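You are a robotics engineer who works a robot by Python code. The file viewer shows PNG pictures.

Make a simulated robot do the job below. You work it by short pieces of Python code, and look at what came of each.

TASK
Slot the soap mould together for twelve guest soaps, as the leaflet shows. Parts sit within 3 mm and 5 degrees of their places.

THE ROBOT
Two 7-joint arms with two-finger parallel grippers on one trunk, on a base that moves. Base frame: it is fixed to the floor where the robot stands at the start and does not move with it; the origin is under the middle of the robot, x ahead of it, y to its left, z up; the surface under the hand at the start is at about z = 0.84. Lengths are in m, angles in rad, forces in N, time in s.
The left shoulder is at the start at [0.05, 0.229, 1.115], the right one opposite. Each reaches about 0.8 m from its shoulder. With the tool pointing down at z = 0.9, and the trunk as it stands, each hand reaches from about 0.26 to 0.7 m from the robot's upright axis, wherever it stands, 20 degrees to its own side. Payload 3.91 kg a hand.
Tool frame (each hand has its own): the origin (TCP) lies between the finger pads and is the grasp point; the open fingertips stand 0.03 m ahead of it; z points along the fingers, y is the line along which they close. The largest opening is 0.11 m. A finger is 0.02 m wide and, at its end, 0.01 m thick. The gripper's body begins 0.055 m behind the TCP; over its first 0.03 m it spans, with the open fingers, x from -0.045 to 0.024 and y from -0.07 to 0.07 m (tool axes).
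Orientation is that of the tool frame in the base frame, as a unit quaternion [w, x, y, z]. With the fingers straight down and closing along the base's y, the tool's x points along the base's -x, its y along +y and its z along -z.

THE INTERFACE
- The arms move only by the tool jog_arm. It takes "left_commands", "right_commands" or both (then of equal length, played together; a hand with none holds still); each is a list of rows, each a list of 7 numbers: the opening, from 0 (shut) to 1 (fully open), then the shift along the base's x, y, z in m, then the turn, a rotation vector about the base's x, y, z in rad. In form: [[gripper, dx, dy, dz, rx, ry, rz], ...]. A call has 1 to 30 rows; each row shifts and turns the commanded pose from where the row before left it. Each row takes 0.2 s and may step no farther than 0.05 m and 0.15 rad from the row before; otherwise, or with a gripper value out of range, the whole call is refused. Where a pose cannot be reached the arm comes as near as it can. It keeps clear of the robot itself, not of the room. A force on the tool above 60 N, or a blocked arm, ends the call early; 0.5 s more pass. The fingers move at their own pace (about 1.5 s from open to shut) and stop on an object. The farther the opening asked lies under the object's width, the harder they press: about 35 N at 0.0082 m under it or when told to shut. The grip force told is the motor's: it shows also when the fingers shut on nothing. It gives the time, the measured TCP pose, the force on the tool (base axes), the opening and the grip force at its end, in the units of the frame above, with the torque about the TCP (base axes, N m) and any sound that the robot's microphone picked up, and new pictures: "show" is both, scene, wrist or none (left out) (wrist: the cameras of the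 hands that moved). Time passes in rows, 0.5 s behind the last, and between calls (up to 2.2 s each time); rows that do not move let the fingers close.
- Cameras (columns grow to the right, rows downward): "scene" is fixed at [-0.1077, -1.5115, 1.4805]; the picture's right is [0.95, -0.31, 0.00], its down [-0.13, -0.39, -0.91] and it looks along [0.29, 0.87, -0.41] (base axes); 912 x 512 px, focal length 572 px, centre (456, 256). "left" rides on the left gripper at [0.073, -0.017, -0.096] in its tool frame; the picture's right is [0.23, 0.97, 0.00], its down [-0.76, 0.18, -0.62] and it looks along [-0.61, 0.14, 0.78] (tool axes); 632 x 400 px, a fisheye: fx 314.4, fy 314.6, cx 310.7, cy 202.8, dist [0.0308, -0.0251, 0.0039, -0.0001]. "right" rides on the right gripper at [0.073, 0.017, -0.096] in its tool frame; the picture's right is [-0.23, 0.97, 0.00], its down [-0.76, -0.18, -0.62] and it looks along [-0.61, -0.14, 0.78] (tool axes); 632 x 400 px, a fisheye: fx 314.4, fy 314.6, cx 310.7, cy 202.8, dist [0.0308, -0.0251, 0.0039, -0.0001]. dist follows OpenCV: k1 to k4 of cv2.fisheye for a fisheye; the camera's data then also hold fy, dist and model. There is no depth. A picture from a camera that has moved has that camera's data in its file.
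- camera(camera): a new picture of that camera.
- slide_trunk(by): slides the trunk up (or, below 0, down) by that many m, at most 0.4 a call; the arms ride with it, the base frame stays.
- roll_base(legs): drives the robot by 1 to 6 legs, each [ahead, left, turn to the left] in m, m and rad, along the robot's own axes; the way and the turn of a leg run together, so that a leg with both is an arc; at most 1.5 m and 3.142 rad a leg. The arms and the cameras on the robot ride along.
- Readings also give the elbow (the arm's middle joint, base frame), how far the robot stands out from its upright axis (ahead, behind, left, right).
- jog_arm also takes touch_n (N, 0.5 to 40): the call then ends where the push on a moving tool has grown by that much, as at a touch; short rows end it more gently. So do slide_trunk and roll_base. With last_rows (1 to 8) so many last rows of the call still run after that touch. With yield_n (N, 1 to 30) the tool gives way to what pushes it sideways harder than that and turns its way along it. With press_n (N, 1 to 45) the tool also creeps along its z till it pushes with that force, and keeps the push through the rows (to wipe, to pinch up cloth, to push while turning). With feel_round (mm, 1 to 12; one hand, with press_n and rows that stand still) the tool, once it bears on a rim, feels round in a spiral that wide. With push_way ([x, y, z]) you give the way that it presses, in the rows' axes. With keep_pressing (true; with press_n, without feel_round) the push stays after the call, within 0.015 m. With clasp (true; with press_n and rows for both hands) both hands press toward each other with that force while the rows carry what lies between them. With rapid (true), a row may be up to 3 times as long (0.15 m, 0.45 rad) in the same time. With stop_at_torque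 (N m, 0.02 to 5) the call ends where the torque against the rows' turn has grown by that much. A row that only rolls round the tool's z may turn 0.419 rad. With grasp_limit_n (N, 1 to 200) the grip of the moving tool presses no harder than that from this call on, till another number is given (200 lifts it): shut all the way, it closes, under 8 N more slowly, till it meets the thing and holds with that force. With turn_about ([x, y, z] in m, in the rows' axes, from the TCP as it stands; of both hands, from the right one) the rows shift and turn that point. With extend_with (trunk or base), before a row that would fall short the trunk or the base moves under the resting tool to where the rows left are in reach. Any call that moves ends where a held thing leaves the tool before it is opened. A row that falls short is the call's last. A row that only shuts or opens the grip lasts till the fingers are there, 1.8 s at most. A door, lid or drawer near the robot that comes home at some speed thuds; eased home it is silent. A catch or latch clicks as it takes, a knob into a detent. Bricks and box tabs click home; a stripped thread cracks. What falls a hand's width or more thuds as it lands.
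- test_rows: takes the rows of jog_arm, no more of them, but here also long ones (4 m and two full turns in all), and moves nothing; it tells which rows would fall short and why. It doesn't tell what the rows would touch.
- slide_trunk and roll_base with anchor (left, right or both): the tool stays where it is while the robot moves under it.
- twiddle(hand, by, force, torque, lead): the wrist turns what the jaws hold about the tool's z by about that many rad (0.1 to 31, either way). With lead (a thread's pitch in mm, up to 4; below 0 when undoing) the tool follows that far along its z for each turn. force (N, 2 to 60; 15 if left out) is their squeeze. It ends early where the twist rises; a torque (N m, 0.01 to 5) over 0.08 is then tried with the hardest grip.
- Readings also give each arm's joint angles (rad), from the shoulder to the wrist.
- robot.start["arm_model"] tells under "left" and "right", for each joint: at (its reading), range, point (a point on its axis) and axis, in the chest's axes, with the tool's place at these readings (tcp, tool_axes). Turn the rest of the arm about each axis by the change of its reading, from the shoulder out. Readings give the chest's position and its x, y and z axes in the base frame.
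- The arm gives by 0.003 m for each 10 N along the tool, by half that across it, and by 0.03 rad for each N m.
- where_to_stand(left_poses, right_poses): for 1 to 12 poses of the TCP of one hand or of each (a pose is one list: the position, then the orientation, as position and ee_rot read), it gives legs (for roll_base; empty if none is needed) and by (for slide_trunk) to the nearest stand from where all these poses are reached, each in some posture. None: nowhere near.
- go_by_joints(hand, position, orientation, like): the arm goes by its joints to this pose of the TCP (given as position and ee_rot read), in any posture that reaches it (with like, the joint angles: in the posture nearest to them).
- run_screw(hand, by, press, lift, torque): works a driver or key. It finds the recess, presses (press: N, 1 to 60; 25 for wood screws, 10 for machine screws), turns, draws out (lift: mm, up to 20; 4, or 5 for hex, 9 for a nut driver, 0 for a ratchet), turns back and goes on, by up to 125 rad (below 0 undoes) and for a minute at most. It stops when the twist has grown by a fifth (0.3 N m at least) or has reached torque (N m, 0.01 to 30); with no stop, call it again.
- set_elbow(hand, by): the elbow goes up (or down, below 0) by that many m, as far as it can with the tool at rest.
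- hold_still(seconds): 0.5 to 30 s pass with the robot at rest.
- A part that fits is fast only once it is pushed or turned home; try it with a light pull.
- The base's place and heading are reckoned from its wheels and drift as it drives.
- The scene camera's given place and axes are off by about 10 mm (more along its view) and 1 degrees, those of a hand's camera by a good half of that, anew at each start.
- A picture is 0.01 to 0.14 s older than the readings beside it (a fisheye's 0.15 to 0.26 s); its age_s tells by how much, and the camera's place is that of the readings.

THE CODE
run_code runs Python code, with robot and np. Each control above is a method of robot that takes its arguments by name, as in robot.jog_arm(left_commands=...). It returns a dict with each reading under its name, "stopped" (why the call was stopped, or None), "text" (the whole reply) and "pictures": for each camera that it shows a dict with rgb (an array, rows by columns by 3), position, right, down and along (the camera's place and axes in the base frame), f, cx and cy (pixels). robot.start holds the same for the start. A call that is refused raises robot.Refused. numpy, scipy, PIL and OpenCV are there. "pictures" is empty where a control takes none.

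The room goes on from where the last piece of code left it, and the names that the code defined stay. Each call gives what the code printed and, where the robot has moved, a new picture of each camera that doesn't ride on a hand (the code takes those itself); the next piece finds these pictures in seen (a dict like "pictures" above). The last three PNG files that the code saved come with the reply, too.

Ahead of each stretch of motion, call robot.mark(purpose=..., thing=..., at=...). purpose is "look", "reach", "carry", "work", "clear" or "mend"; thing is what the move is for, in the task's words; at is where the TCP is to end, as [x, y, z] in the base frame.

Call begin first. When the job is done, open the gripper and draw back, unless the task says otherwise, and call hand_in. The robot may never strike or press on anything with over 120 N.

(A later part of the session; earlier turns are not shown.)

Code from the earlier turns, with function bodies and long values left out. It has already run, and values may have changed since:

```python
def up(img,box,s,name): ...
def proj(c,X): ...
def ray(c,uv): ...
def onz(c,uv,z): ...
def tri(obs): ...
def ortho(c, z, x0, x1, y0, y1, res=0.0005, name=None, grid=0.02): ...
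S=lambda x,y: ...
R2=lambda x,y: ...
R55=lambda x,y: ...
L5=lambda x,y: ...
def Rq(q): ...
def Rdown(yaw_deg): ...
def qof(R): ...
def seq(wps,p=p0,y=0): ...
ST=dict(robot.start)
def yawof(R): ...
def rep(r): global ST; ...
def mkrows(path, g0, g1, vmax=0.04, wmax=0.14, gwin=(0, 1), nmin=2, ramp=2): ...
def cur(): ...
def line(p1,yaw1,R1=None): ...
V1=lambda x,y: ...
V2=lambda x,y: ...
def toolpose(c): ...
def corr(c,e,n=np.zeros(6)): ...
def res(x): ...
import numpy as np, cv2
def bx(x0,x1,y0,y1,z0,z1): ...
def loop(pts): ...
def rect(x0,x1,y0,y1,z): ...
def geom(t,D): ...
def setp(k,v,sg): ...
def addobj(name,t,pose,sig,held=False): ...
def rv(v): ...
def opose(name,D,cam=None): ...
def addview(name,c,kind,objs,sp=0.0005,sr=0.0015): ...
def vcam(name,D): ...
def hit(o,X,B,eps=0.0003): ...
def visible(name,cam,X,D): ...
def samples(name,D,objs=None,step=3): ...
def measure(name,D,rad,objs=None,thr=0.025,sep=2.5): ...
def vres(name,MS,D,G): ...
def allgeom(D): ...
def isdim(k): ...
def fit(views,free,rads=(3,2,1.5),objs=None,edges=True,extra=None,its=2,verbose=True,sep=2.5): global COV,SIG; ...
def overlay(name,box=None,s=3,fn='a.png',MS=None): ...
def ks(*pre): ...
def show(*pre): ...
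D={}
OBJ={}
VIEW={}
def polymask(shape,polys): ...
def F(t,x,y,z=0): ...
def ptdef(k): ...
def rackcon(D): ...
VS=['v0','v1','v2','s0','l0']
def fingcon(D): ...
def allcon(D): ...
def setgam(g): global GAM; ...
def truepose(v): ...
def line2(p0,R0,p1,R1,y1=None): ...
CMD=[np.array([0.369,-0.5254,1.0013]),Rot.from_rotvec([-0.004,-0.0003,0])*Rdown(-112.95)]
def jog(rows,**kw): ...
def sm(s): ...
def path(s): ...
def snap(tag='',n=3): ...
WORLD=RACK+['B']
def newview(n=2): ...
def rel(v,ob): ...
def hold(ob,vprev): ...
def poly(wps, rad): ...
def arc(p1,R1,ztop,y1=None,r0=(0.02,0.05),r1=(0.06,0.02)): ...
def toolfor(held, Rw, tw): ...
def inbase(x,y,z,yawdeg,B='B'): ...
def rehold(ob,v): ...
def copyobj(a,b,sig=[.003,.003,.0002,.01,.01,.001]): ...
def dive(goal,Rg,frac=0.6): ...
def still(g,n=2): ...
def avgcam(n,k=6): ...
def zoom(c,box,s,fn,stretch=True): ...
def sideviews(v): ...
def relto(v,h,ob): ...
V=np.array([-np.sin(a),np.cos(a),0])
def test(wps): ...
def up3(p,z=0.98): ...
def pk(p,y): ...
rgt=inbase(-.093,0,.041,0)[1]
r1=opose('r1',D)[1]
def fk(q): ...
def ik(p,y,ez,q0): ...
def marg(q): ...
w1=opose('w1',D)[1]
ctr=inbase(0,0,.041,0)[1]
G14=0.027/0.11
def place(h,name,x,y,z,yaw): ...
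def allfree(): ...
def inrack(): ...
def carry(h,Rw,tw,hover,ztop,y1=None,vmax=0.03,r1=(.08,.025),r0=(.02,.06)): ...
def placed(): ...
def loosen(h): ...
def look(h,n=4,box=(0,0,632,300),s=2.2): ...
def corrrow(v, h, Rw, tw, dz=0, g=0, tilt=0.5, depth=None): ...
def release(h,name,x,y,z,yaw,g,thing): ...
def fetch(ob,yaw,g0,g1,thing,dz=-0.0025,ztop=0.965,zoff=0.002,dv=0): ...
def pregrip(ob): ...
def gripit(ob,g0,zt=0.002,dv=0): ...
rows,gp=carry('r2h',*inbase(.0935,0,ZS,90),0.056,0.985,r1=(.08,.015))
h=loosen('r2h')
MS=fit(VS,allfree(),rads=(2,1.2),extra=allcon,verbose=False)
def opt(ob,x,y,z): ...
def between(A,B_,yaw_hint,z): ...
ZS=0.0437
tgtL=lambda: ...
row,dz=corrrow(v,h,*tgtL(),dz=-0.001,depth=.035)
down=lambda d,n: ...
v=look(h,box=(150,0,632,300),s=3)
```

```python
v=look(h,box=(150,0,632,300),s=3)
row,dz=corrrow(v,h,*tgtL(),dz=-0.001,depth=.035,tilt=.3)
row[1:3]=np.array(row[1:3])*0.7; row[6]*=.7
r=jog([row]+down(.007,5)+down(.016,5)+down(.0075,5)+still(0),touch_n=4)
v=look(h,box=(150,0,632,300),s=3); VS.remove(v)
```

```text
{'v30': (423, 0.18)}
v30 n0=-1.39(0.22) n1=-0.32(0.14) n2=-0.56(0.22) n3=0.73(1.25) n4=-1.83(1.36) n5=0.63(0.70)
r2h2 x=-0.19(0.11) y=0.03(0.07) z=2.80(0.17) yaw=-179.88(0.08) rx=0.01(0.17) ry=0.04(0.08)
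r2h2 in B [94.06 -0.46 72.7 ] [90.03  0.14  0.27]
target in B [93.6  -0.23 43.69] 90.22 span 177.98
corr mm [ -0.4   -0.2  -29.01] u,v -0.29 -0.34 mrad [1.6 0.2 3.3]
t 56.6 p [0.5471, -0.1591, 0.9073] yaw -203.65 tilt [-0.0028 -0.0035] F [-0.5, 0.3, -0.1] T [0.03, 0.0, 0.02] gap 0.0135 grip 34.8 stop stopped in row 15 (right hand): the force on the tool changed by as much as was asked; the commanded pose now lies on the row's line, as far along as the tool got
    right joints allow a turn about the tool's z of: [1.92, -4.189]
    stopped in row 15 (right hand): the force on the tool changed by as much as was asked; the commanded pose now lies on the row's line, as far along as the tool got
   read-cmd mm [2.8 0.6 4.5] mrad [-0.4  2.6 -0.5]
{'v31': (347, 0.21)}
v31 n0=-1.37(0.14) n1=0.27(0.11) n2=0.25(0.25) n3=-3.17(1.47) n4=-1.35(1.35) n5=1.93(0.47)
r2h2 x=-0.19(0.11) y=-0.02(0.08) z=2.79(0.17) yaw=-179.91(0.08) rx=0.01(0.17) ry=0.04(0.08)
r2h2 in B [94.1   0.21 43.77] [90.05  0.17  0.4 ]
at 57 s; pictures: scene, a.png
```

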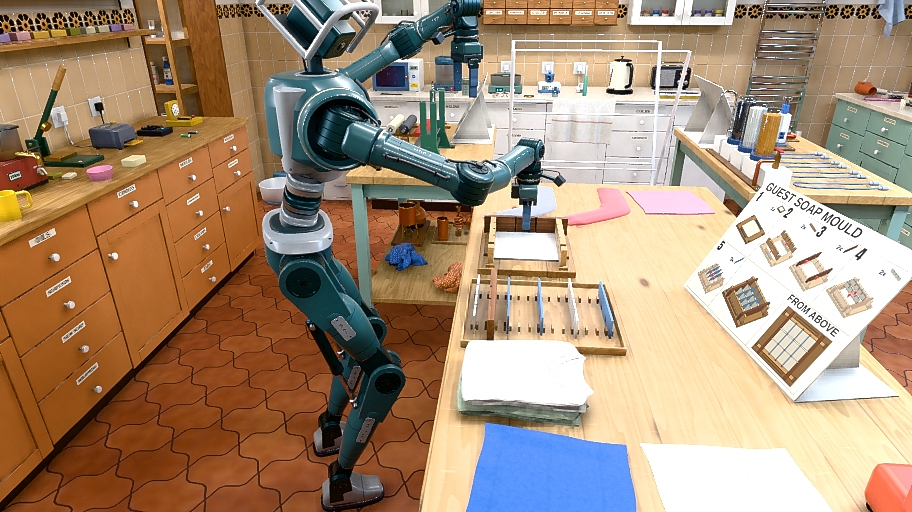

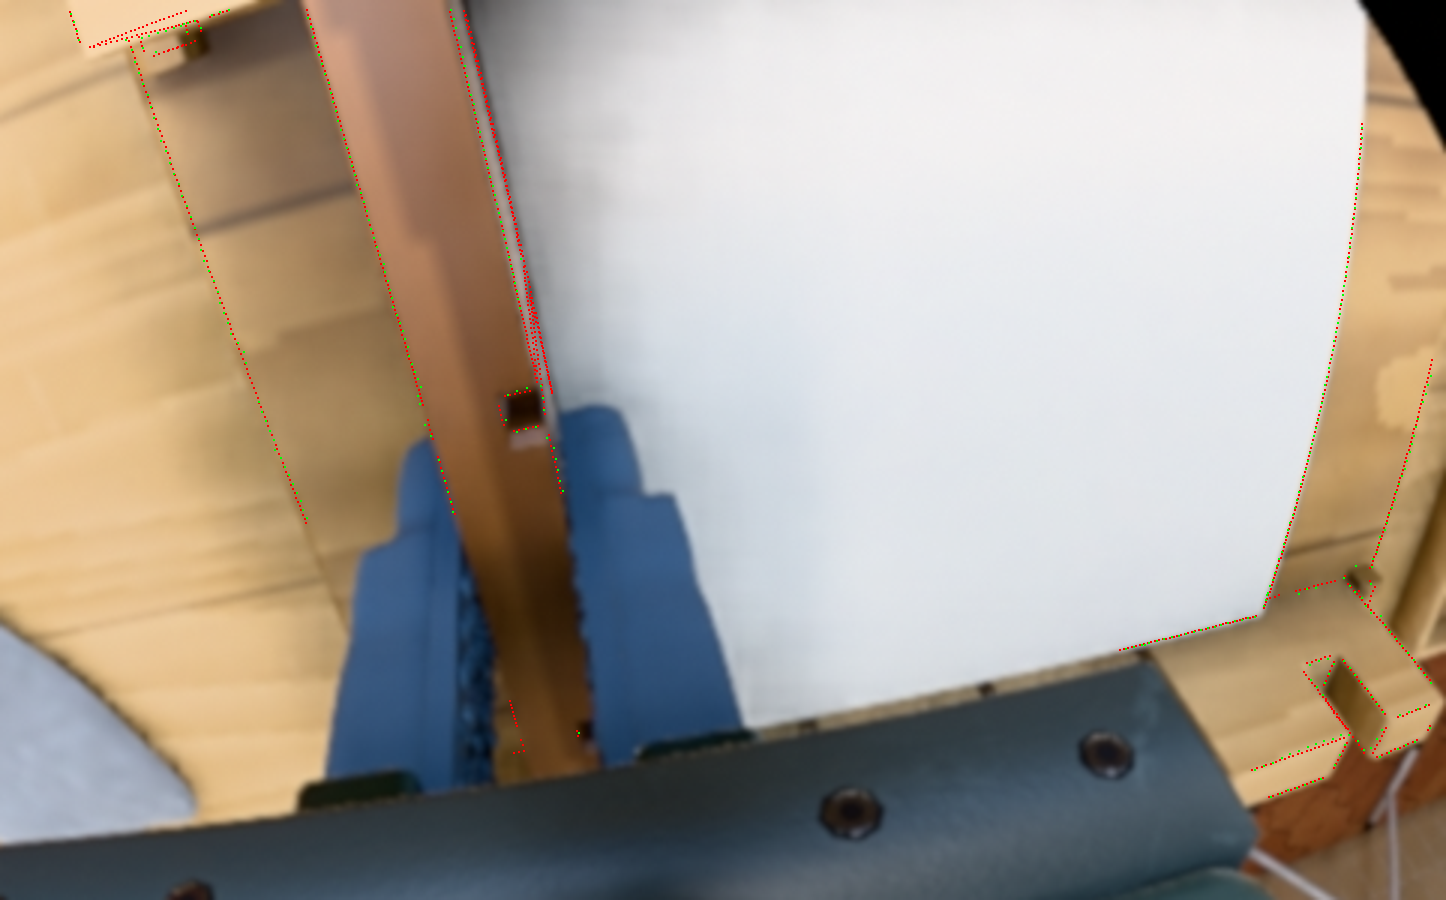

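```python
v=release(h,'RL',0.094,0,ZS,90,G14,'first end wall of the soap mould')
CMD[0]=CMD[0]-[0.001,0,0]
r=fetch('r1',-113.8,G14,G14,'second end wall of the soap mould',zoff=0)
v=pregrip('r1'); print(ST['right_joint angles'])
```

```text
t 57.2 p [0.5471, -0.1592, 0.9073] yaw -203.65 tilt [-0.0028 -0.0035] F [0.4, -0.4, 0.1] T [0.0, -0.02, 0.0] gap 0.0265 grip 0.1 stop None
    left_mean force: [-0.23, 0.11, -0.05]
    right_mean force: [0.11, -0.18, 0.39]
    right joints allow a turn about the tool's z of: [1.92, -4.189]
   read-cmd mm [ 0.  -0.1  0. ] mrad [-0. -0.  0.]
{'v32': (357, 0.23)}
RL in B [94.15 -0.86 43.8 ] [89.83  0.2  -0.3 ]
20 every row is in reach
t 61.4 p [0.3071, -0.5115, 0.8921] yaw -113.51 tilt [-0.0044 -0.0005] F [0.1, -0.3, 0.7] T [0.03, 0.01, 0.0] gap 0.0265 grip 0.0 stop None
    right joints allow a turn about the tool's z of: [3.84, -1.92]
   read-cmd mm [ 1.9 -0.1  0.5] mrad [-0.5  4.4  3.5]
{'v33': (867, 0.26)}
before grip [ 0.62  1.6  -1.  ] [-0.37  0.01 -0.16]
[0.817, 1.7, -1.265, 1.852, -1.609, 1.122, -0.988]
at 61 s; pictures: scene, b.png, a.png
```

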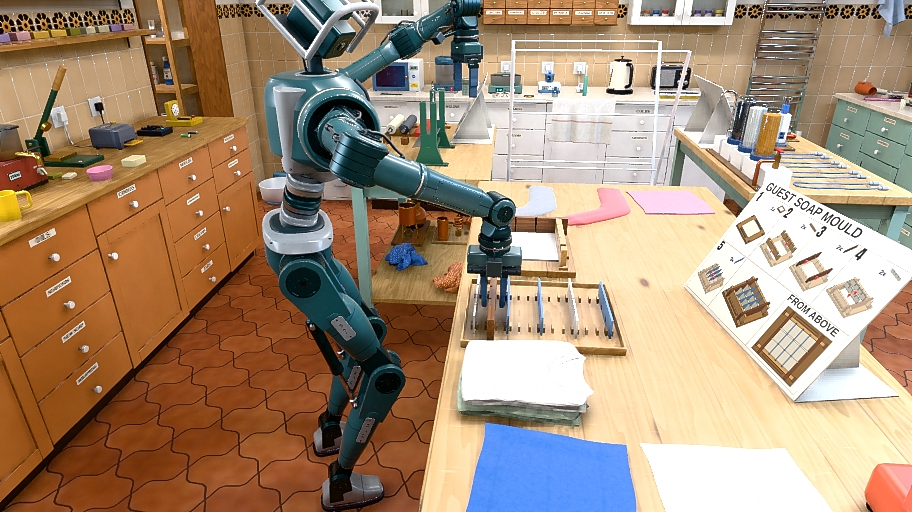

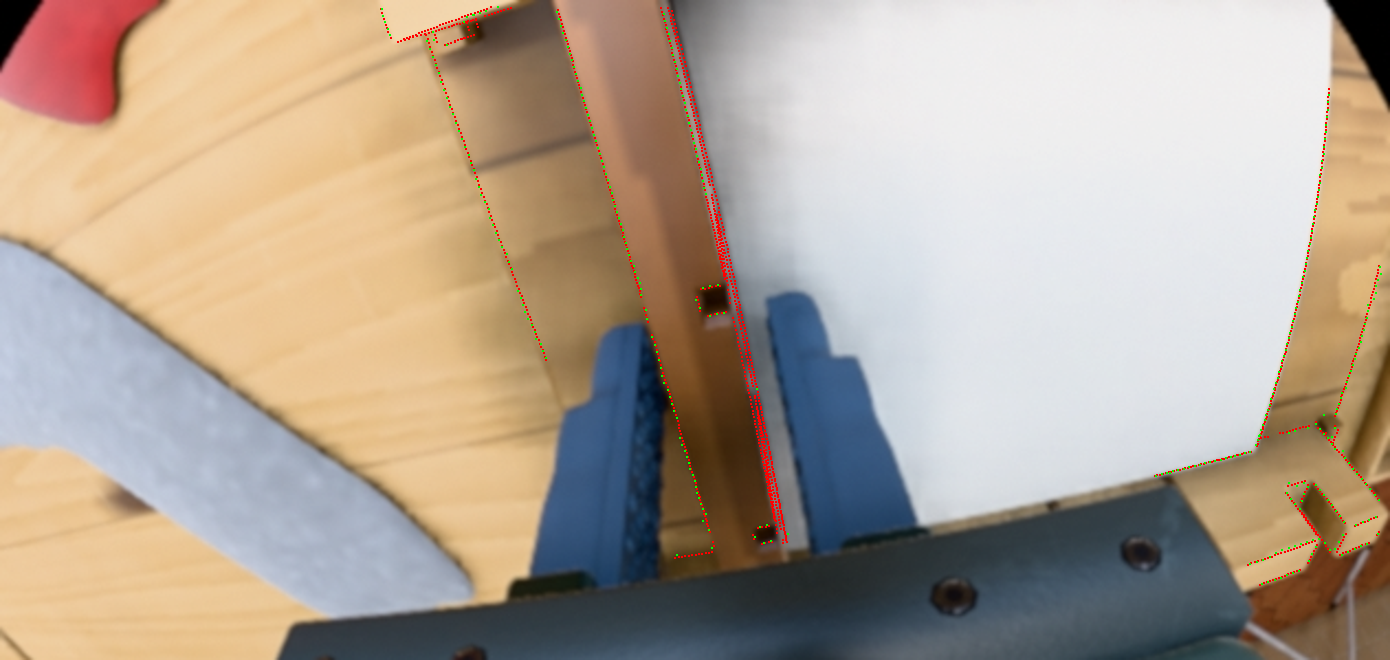

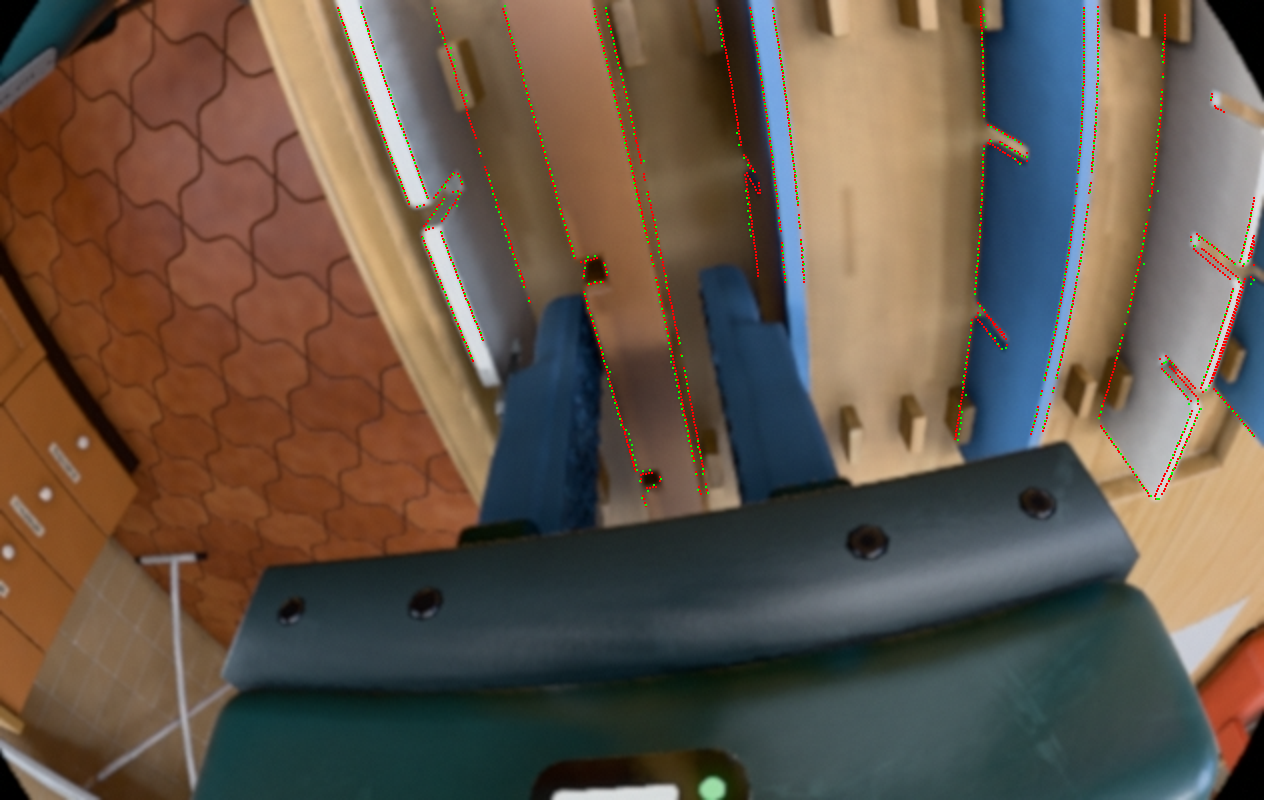

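```python
def renew(ob,sig=[.0007,.0007,.0002,.005,.02,.0005]):
    n=ob+'n'; copyobj(ob,n,sig); WORLD[WORLD.index(ob)]=n; return n
def inrack(): return [o for o in WORLD if o[0].islower() and not OBJ[o]['held']]
renew('w2'); renew('b3')
v=newview(3); fit([v],ks(v),rads=(5,3),verbose=False); MS=fit([v],ks(v,'w2n','b3n'),rads=(3,2,1.5)); show('w2','w2n','b3','b3n'); overlay(v,(400,0,632,280),s=4,MS=MS,fn='b.png')
v=gripit('r1',G14)
tgtR=lambda:between(opt('PN',D['pine.NX'],0,-.01),opt('PF',-D['pine.NX'],0,-.01),-90,ZS)
rows,gp=carry('r1h',*tgtR(),0.056,0.985,r1=(.08,.015))
test([(up3(r1),-113.8)]+pk(rgt,-203.7)+pk(w1,-113.8)+pk(ctr,-113.8))
```

```text
{'v34': (884, 0.21)}
w2 x=460.78(0.00) y=-579.83(0.00) z=887.98(0.00) yaw=66.27(0.00) rx=0.03(0.00) ry=0.01(0.00)
w2n x=462.97(0.21) y=-582.25(0.25) z=888.69(0.17) yaw=65.87(0.11) rx=0.86(0.35) ry=0.02(0.03)
b3 x=523.08(0.00) y=-607.06(0.00) z=888.09(0.00) yaw=66.26(0.00) rx=0.09(0.00) ry=-0.01(0.00)
b3n x=523.33(0.46) y=-606.91(0.63) z=888.09(0.20) yaw=66.30(0.27) rx=-0.12(0.87) ry=-0.01(0.03)
{'v35': (864, 0.2)}
before grip [ 0.6   1.66 -0.97] [-0.44  0.01 -0.18]
corr [-0.99  0.98 -2.53] -0.0112
t 62.0 p [0.3067, -0.5088, 0.89] yaw -114.08 tilt [-0.0017 -0.0011] F [-0.4, 0.1, 1.0] T [-0.04, -0.03, -0.01] gap 0.0133 grip 35.1 stop None
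    right joints allow a turn about the tool's z of: [3.84, -1.92]
   read-cmd mm [2.5 1.7 0.9] mrad [-1.1  1.7  3. ]
{'v36': (875, 0.17)}
v36 n0=-0.85(0.03) n1=-0.15(0.05) n2=-0.48(0.06) n3=0.57(0.73) n4=-2.68(0.75) n5=0.64(0.30)
r1h x=0.11(0.12) y=0.05(0.05) z=3.90(0.17) yaw=0.27(0.06) rx=-0.03(0.10) ry=-0.00(0.06)
target in B [-92.97   0.17  43.71] -89.78 span 177.55
21 every row is in reach [ 0.4687 -0.3305  0.9042] -203.71570535885652
every row is in reach
at 62 s; pictures: scene, b.png, a.png
```

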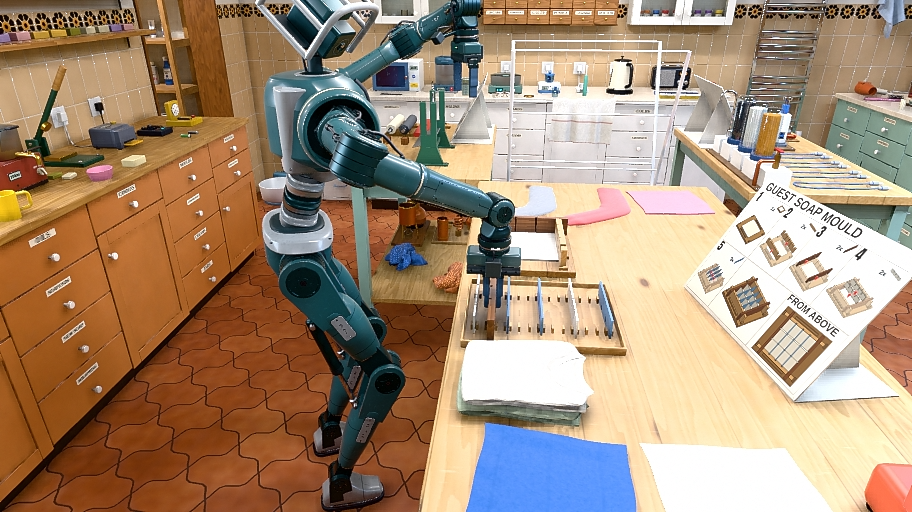

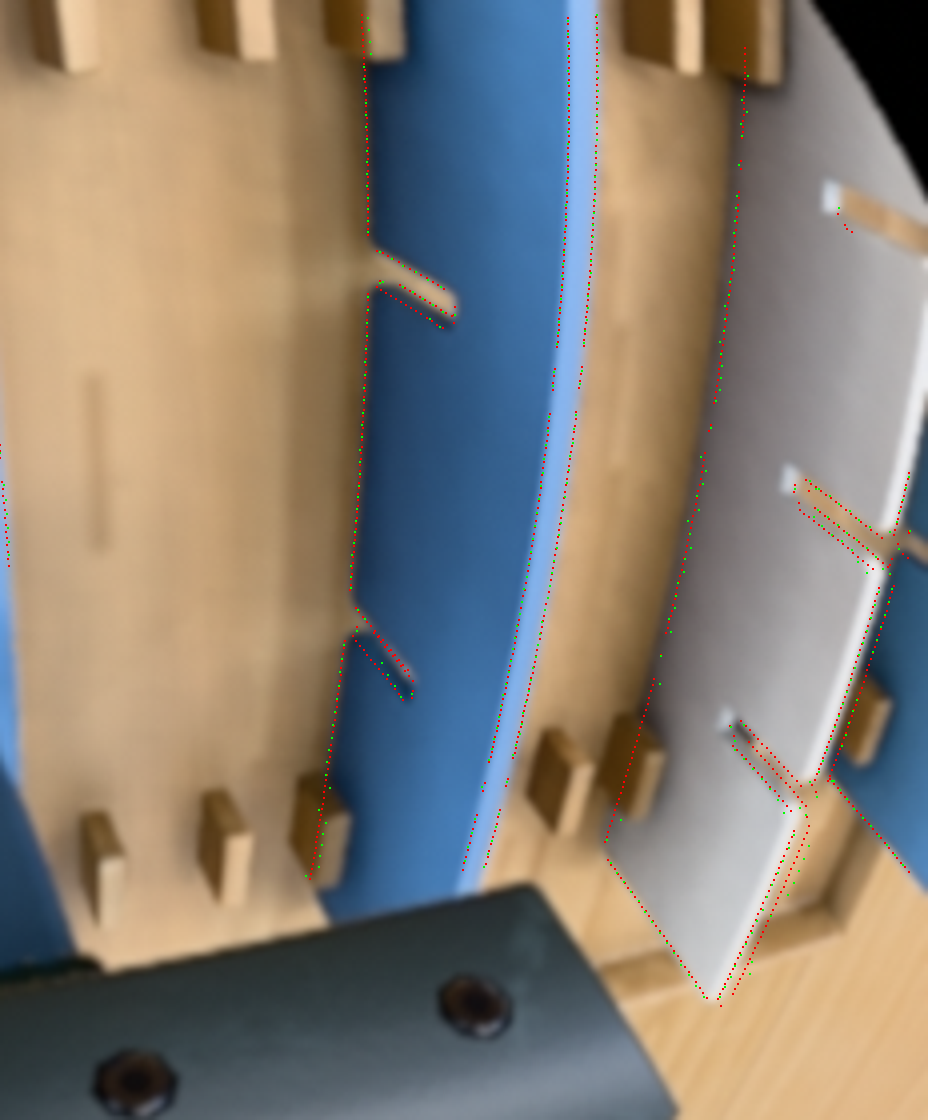

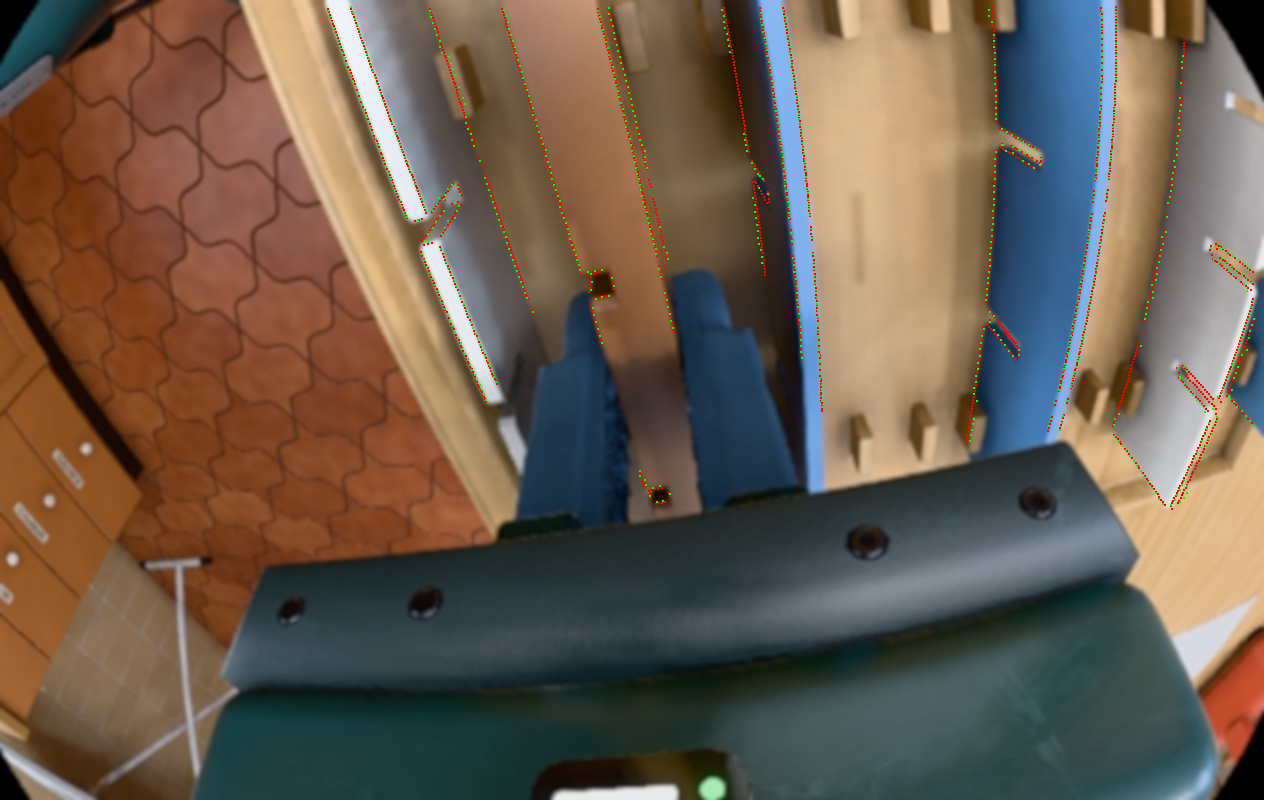

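```python
WORLD[WORLD.index('w2n')]='w2'; WORLD[WORLD.index('b3n')]='b3'; VS.remove('v34'); VIEW[v]['objs']=list(WORLD)
VIEW[v]['mask']=polymask((400,632),[[(575,260),(632,80),(632,260)]])
fit([v],ks(v),rads=(2,1.5),objs=['w1','b1','b2']); MS=rehold('r1',v); show(v,'r1h'); CMD[:]=truepose(v)
rows,gp=carry('r1h',*tgtR(),0.056,0.985,r1=(.08,.015))
robot.mark(purpose='carry',thing='second end wall of the soap mould',at=gp)
r=jog(rows); print(ST['right_joint angles'])
```

```text
{'v36': (561, 0.13)}
{'v36': (809, 0.14)}
v36 n0=-0.90(0.03) n1=-0.13(0.05) n2=-0.43(0.06) n3=-0.99(0.76) n4=-2.62(0.69) n5=-0.08(0.32)
r1h x=0.09(0.12) y=0.03(0.05) z=3.86(0.17) yaw=0.28(0.06) rx=-0.03(0.10) ry=-0.07(0.06)
target in B [-92.97   0.17  43.71] -89.78 span 177.55
21 every row is in reach [ 0.4687 -0.3305  0.9042] -203.721496090968
t 66.4 p [0.4702, -0.3305, 0.9615] yaw -203.65 tilt [-0.0015  0.0024] F [0.9, 0.6, -0.9] T [-0.02, 0.02, -0.01] gap 0.0133 grip 35.2 stop None
    left_mean force: [-0.15, -0.02, -0.03]
    right_mean force: [0.3, 0.54, -1.02]
    right joints allow a turn about the tool's z of: [1.92, -4.014]
   read-cmd mm [1.5 0.  1.3] mrad [1.4 0.6 1.2]
[1.101, 1.018, -1.079, 1.691, -1.798, 1.681, 1.016]
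at 66 s; pictures: scene
```

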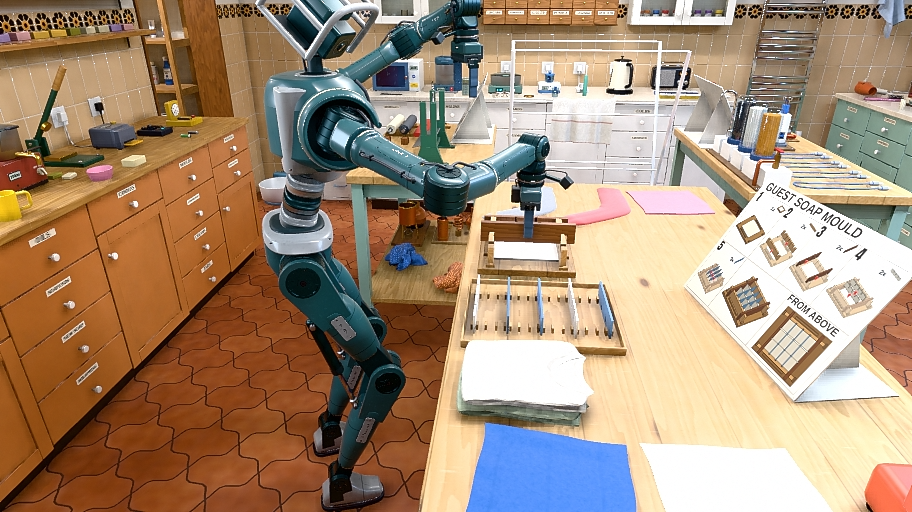

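```python
assert ST['right_finger_gap']>0.01
h=loosen('r1h'); v=look(h)
for x in ['v32','v8']: VS.remove(x)
MS=fit(VS,allfree(),rads=(2,1.2),extra=allcon,verbose=False)
show('E','G','base','pine','red',h,v); relto(v,'PN','B'); relto(v,'PF','B'); relto(v,'RL','B'); relto(v,h,'B'); overlay(v,(0,0,480,300),s=3,MS=MS); tgtR();
```

```text
{'v37': (1034, 0.19)}
v37 n0=0.56(0.06) n1=-0.27(0.08) n2=0.28(0.05) n3=-1.49(0.48) n4=1.52(0.49) n5=-3.80(0.20)
r1h2 x=-0.03(0.10) y=0.06(0.05) z=3.73(0.16) yaw=0.30(0.06) rx=-0.24(0.08) ry=-0.06(0.08)
r1h2 in B [-92.73   0.46  99.9 ] [-89.86   0.17  -0.2 ]
E E0=5.20(0.16) E1=-5.41(0.15) E2=-8.45(0.19) E3=0.91(1.07) E4=-2.04(1.16) E5=-5.48(1.06) Ef=0.30(0.58) Ecx=26.26(299.29) Ecy=526.63(279.87)
G pitchA=44.37(0.05) pitchB=55.70(0.08) GW=4.93(0.03) GD=5.04(0.02)
base FL=173.12(0.22) FW=163.02(0.22) FH=6.30(0.11) L=276.28(0.32) W=239.03(0.28) H=17.03(0.27) RL=138.31(0.32) RY=97.10(0.14) RW=9.71(0.11) RH=6.98(0.10) SX=126.20(0.21) SW=7.78(0.30) SY=89.60(0.23) SL=20.43(0.43)
pine L=249.42(0.32) T=13.93(0.02) H=49.51(0.13) NX=93.33(0.12) NW=15.20(0.11) ND=24.72(0.12)
red L=228.82(0.29) T=13.78(0.03) H=49.69(0.11) NX=88.67(0.13) NW=15.03(0.14) ND=24.59(0.14)
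r1h2 x=-0.05(0.12) y=0.06(0.10) z=3.79(0.16) yaw=0.32(0.08) rx=-0.26(0.09) ry=-0.06(0.08)
v37 n0=0.63(0.23) n1=-0.01(0.23) n2=0.58(0.21) n3=-2.19(1.13) n4=0.06(1.21) n5=-2.95(0.90)
PN in B [-4.000e-02  8.861e+01  4.416e+01] [ 1.7995e+02  6.0000e-02 -3.2000e-01]
PF in B [  0.48 -89.06  43.32] [-0.21 -0.07  0.07]
RL in B [93.53 -0.78 44.77] [ 9.015e+01  1.000e-02 -8.000e-02]
r1h2 in B [-92.64   0.35 100.13] [-8.978e+01  8.000e-02 -2.200e-01]
target in B [-9.310e+01  2.000e-02  4.371e+01] -89.83 span 177.47
at 66 s; pictures: a.png
```

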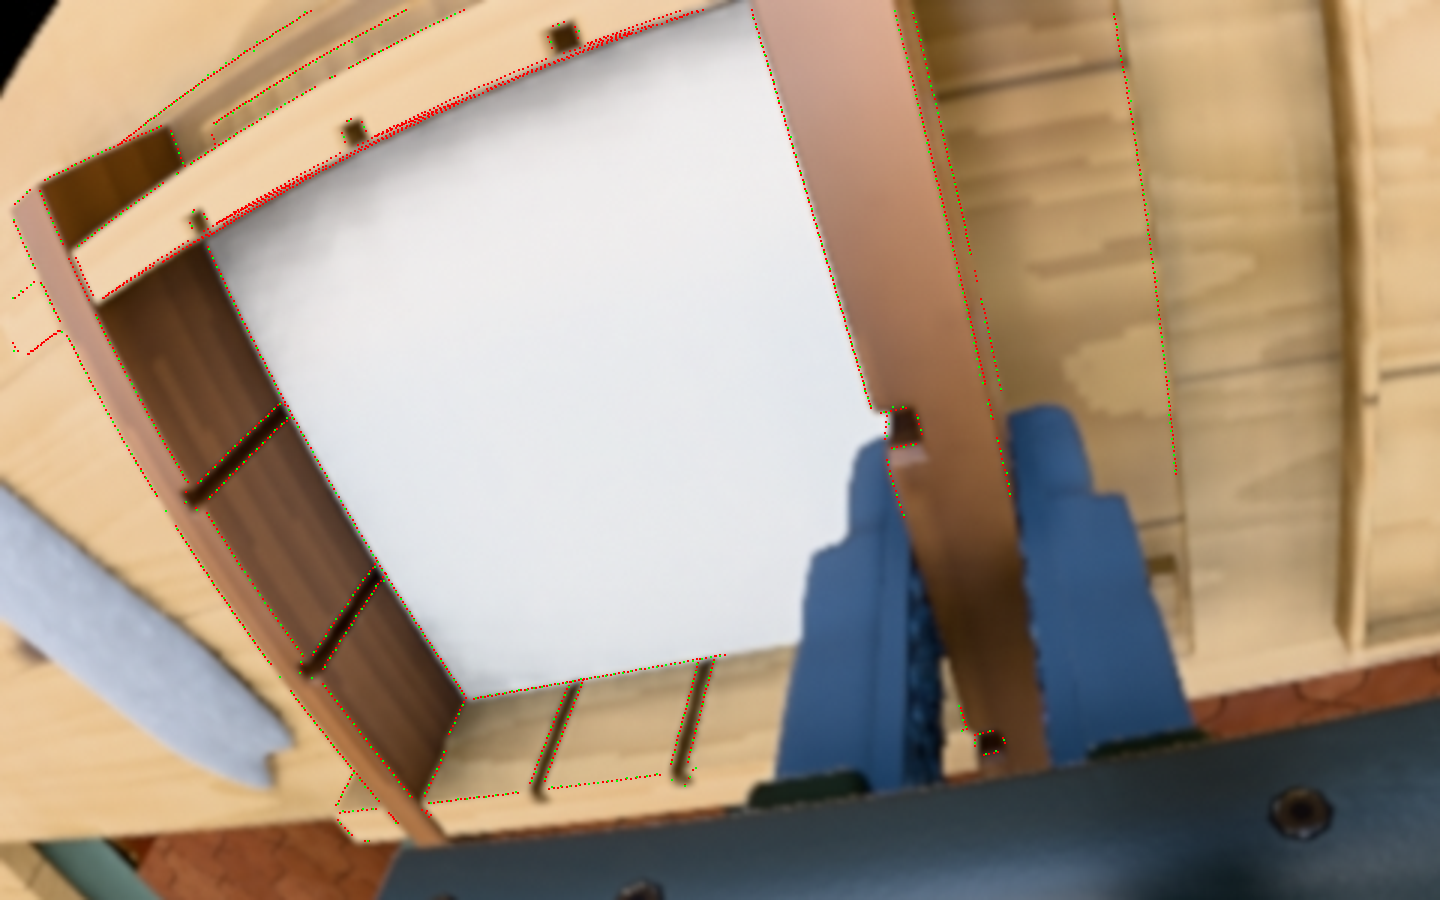

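```python
row,dz=corrrow(v,h,*tgtR(),dz=-0.001,depth=.035,tilt=.3)
row[1:3]=np.array(row[1:3])*0.85
r=jog([row]+down(.003,2)+down(.006,3)+down(.018,4)+still(0),touch_n=4)
v=look(h,box=(0,0,480,300),s=3); VS.remove(v)
```

```text
target in B [-9.310e+01  2.000e-02  4.371e+01] -89.83 span 177.47
corr mm [  0.2   -0.47 -56.42] u,v 0.37 -0.35 mrad [ 0.9 -0.8 -0.9]
t 69.0 p [0.4701, -0.3302, 0.9325] yaw -203.65 tilt [-0.0035  0.0028] F [0.6, 0.5, -1.3] T [0.01, 0.0, -0.02] gap 0.0133 grip 35.3 stop None
    left_mean force: [0.55, 0.16, 0.07]
    right_mean force: [-0.12, -0.25, -1.33]
    right joints allow a turn about the tool's z of: [2.094, -4.014]
   read-cmd mm [ 1.3  0.2 -0.4] mrad [0.3 2.5 3. ]
{'v38': (972, 0.15)}
v38 n0=-0.91(0.05) n1=-0.14(0.05) n2=0.57(0.04) n3=-3.19(0.37) n4=1.28(0.47) n5=0.03(0.18)
r1h2 x=-0.07(0.10) y=0.09(0.05) z=3.78(0.15) yaw=0.29(0.06) rx=-0.24(0.07) ry=-0.07(0.08)
r1h2 in B [-93.67  -0.14  71.77] [-8.972e+01  6.000e-02 -2.200e-01]
at 69 s; pictures: scene, a.png
```

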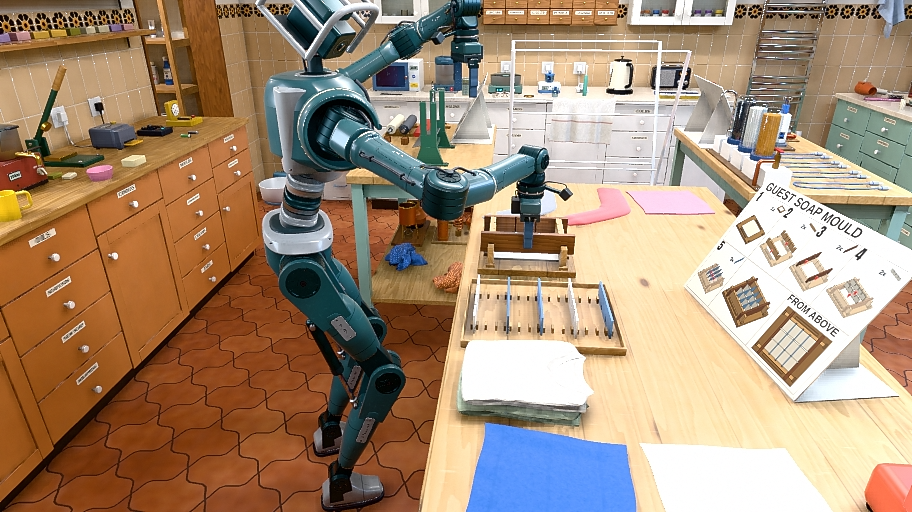

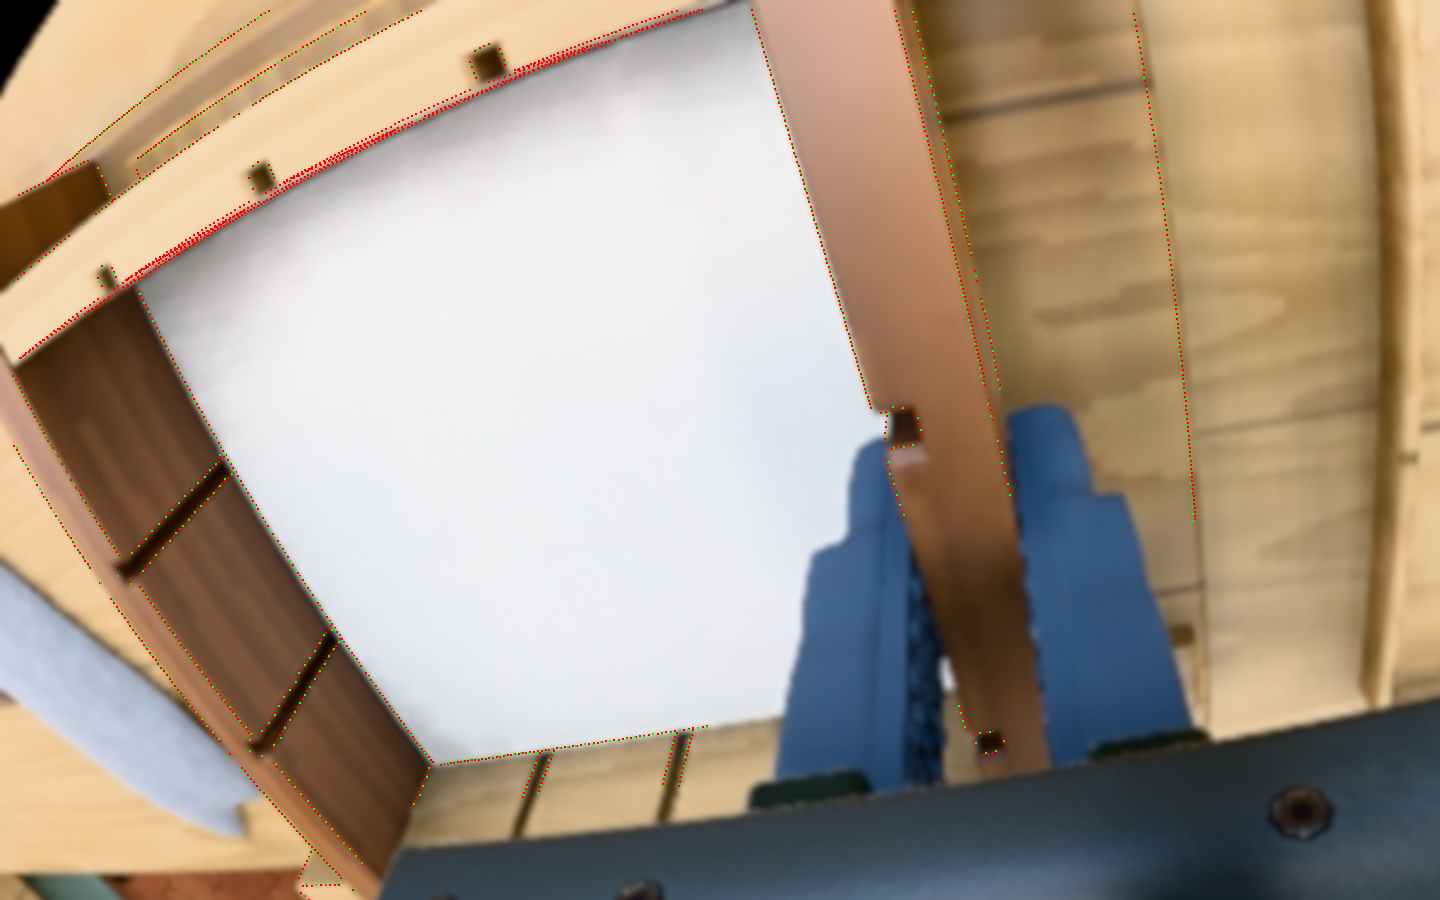

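```python
v=look(h,box=(0,0,480,300),s=3)
Rw,tw=tgtR(); tw=tw-V*0.0003
row,dz=corrrow(v,h,Rw,tw,dz=-0.001,depth=.035,tilt=.2)
row[1:3]=np.array(row[1:3])*0.7; row[6]*=.7
r=jog([row]+down(.007,5)+down(.015,5)+down(.0075,5)+still(0),touch_n=4)
v=look(h,box=(0,0,480,300),s=3); VS.remove(v)
```

```text
{'v39': (971, 0.14)}
v39 n0=-0.90(0.05) n1=-0.13(0.05) n2=0.57(0.04) n3=-3.15(0.37) n4=1.39(0.47) n5=0.06(0.18)
r1h2 x=-0.07(0.10) y=0.08(0.05) z=3.79(0.15) yaw=0.31(0.06) rx=-0.24(0.07) ry=-0.07(0.08)
r1h2 in B [-93.68  -0.14  71.77] [-8.971e+01  7.000e-02 -2.200e-01]
target in B [-9.310e+01  2.000e-02  4.371e+01] -89.83 span 177.47
corr mm [  0.04   0.41 -28.06] u,v -0.13 0.39 mrad [ 0.6 -0.5 -2.2]
t 70.7 p [0.469, -0.3314, 0.9281] yaw -203.65 tilt [-0.0035  0.0028] F [-0.4, 0.2, -1.3] T [0.01, 0.0, -0.03] gap 0.0133 grip 34.9 stop stopped in row 6 (right hand): the force on the tool changed by as much as was asked; the commanded pose now lies on the row's line, as far along as the tool got
    right joints allow a turn about the tool's z of: [1.92, -4.014]
    stopped in row 6 (right hand): the force on the tool changed by as much as was asked; the commanded pose now lies on the row's line, as far along as the tool got
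   read-cmd mm [ 0.2 -0.5 26.1] mrad [0.8 2.2 2.1]
{'v40': (965, 0.16)}
v40 n0=-0.17(0.05) n1=0.42(0.05) n2=0.05(0.04) n3=-1.58(0.35) n4=0.02(0.47) n5=-1.37(0.18)
r1h2 x=-0.06(0.10) y=0.06(0.06) z=3.80(0.15) yaw=0.32(0.06) rx=-0.24(0.07) ry=-0.07(0.08)
r1h2 in B [-93.51  -0.56  67.47] [-8.969e+01  6.000e-02 -2.200e-01]
at 71 s; pictures: scene, a.png
```

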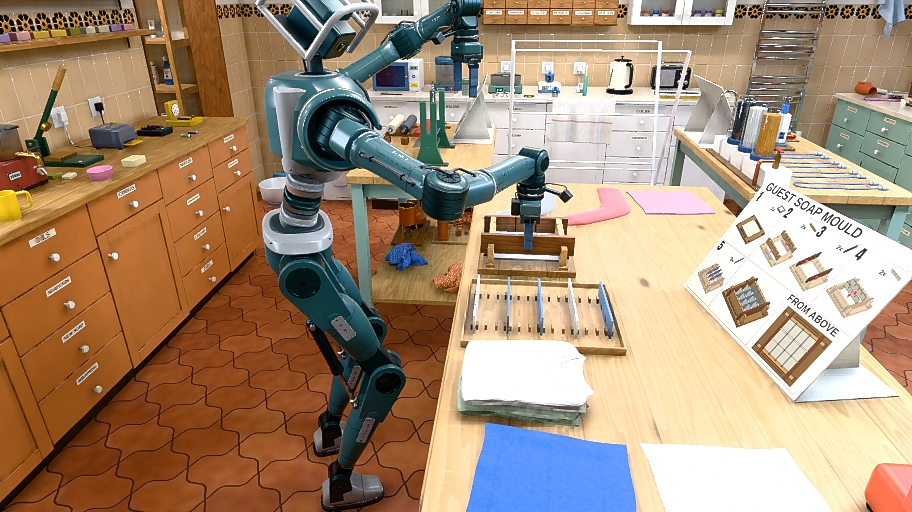

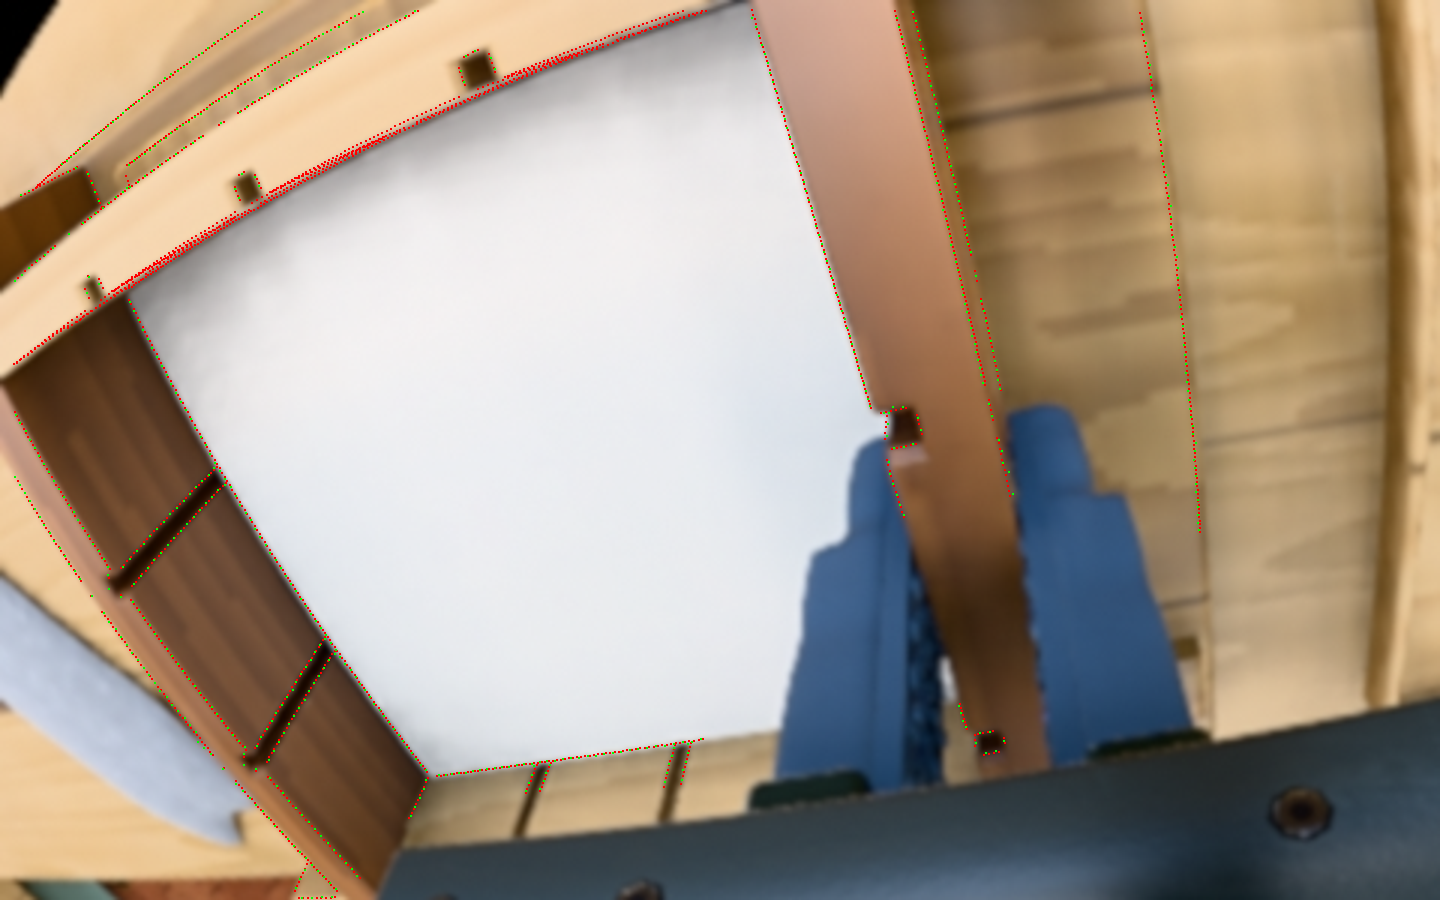

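```python
v=look(h,box=(0,0,480,300),s=3); VS.remove(v)
Rw,tw=tgtR(); tw=tw-V*0.0001
row,dz=corrrow(v,h,Rw,tw,dz=0.0004,depth=.03,tilt=0)
r=jog([row]+still(0,1)+down(.004,4)+down(.015,5)+down(.007,5)+still(0),touch_n=5)
v=look(h,box=(0,0,480,300),s=3); VS.remove(v)
```

```text
{'v41': (965, 0.16)}
v41 n0=-0.18(0.05) n1=0.42(0.05) n2=0.04(0.04) n3=-1.53(0.35) n4=0.00(0.47) n5=-1.38(0.18)
r1h2 x=-0.06(0.10) y=0.06(0.06) z=3.80(0.15) yaw=0.32(0.06) rx=-0.24(0.07) ry=-0.07(0.08)
r1h2 in B [-93.51  -0.54  67.46] [-8.97e+01  6.00e-02 -2.20e-01]
target in B [-9.310e+01  2.000e-02  4.371e+01] -89.83 span 177.47
corr mm [ -0.32   0.6  -23.75] u,v -0.53 0.42 mrad [ 0.  -0.  -2.4]
t 74.0 p [0.4709, -0.3297, 0.911] yaw -203.76 tilt [0.0021 0.0098] F [-0.5, -1.1, 0.1] T [-0.07, 0.07, 0.0] gap 0.0133 grip 35.0 stop stopped in row 14 (right hand): the force on the tool changed by as much as was asked; the commanded pose now lies on the row's line, as far along as the tool got
    right joints allow a turn about the tool's z of: [2.269, -4.014]
    stopped in row 14 (right hand): the force on the tool changed by as much as was asked; the commanded pose now lies on the row's line, as far along as the tool got
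   read-cmd mm [2.  0.8 8.4] mrad [ 8.4 -3.8  1. ]
{'v42': (884, 0.16)}
v42 n0=-2.15(0.04) n1=1.38(0.05) n2=0.44(0.04) n3=-1.35(0.33) n4=0.31(0.47) n5=-2.11(0.17)
r1h2 x=-0.03(0.10) y=0.09(0.05) z=3.83(0.15) yaw=0.22(0.05) rx=-0.22(0.06) ry=-0.09(0.08)
r1h2 in B [-9.331e+01  2.000e-02  4.939e+01] [-8.993e+01 -1.000e-02  1.300e-01]
at 74 s; pictures: scene, a.png
```

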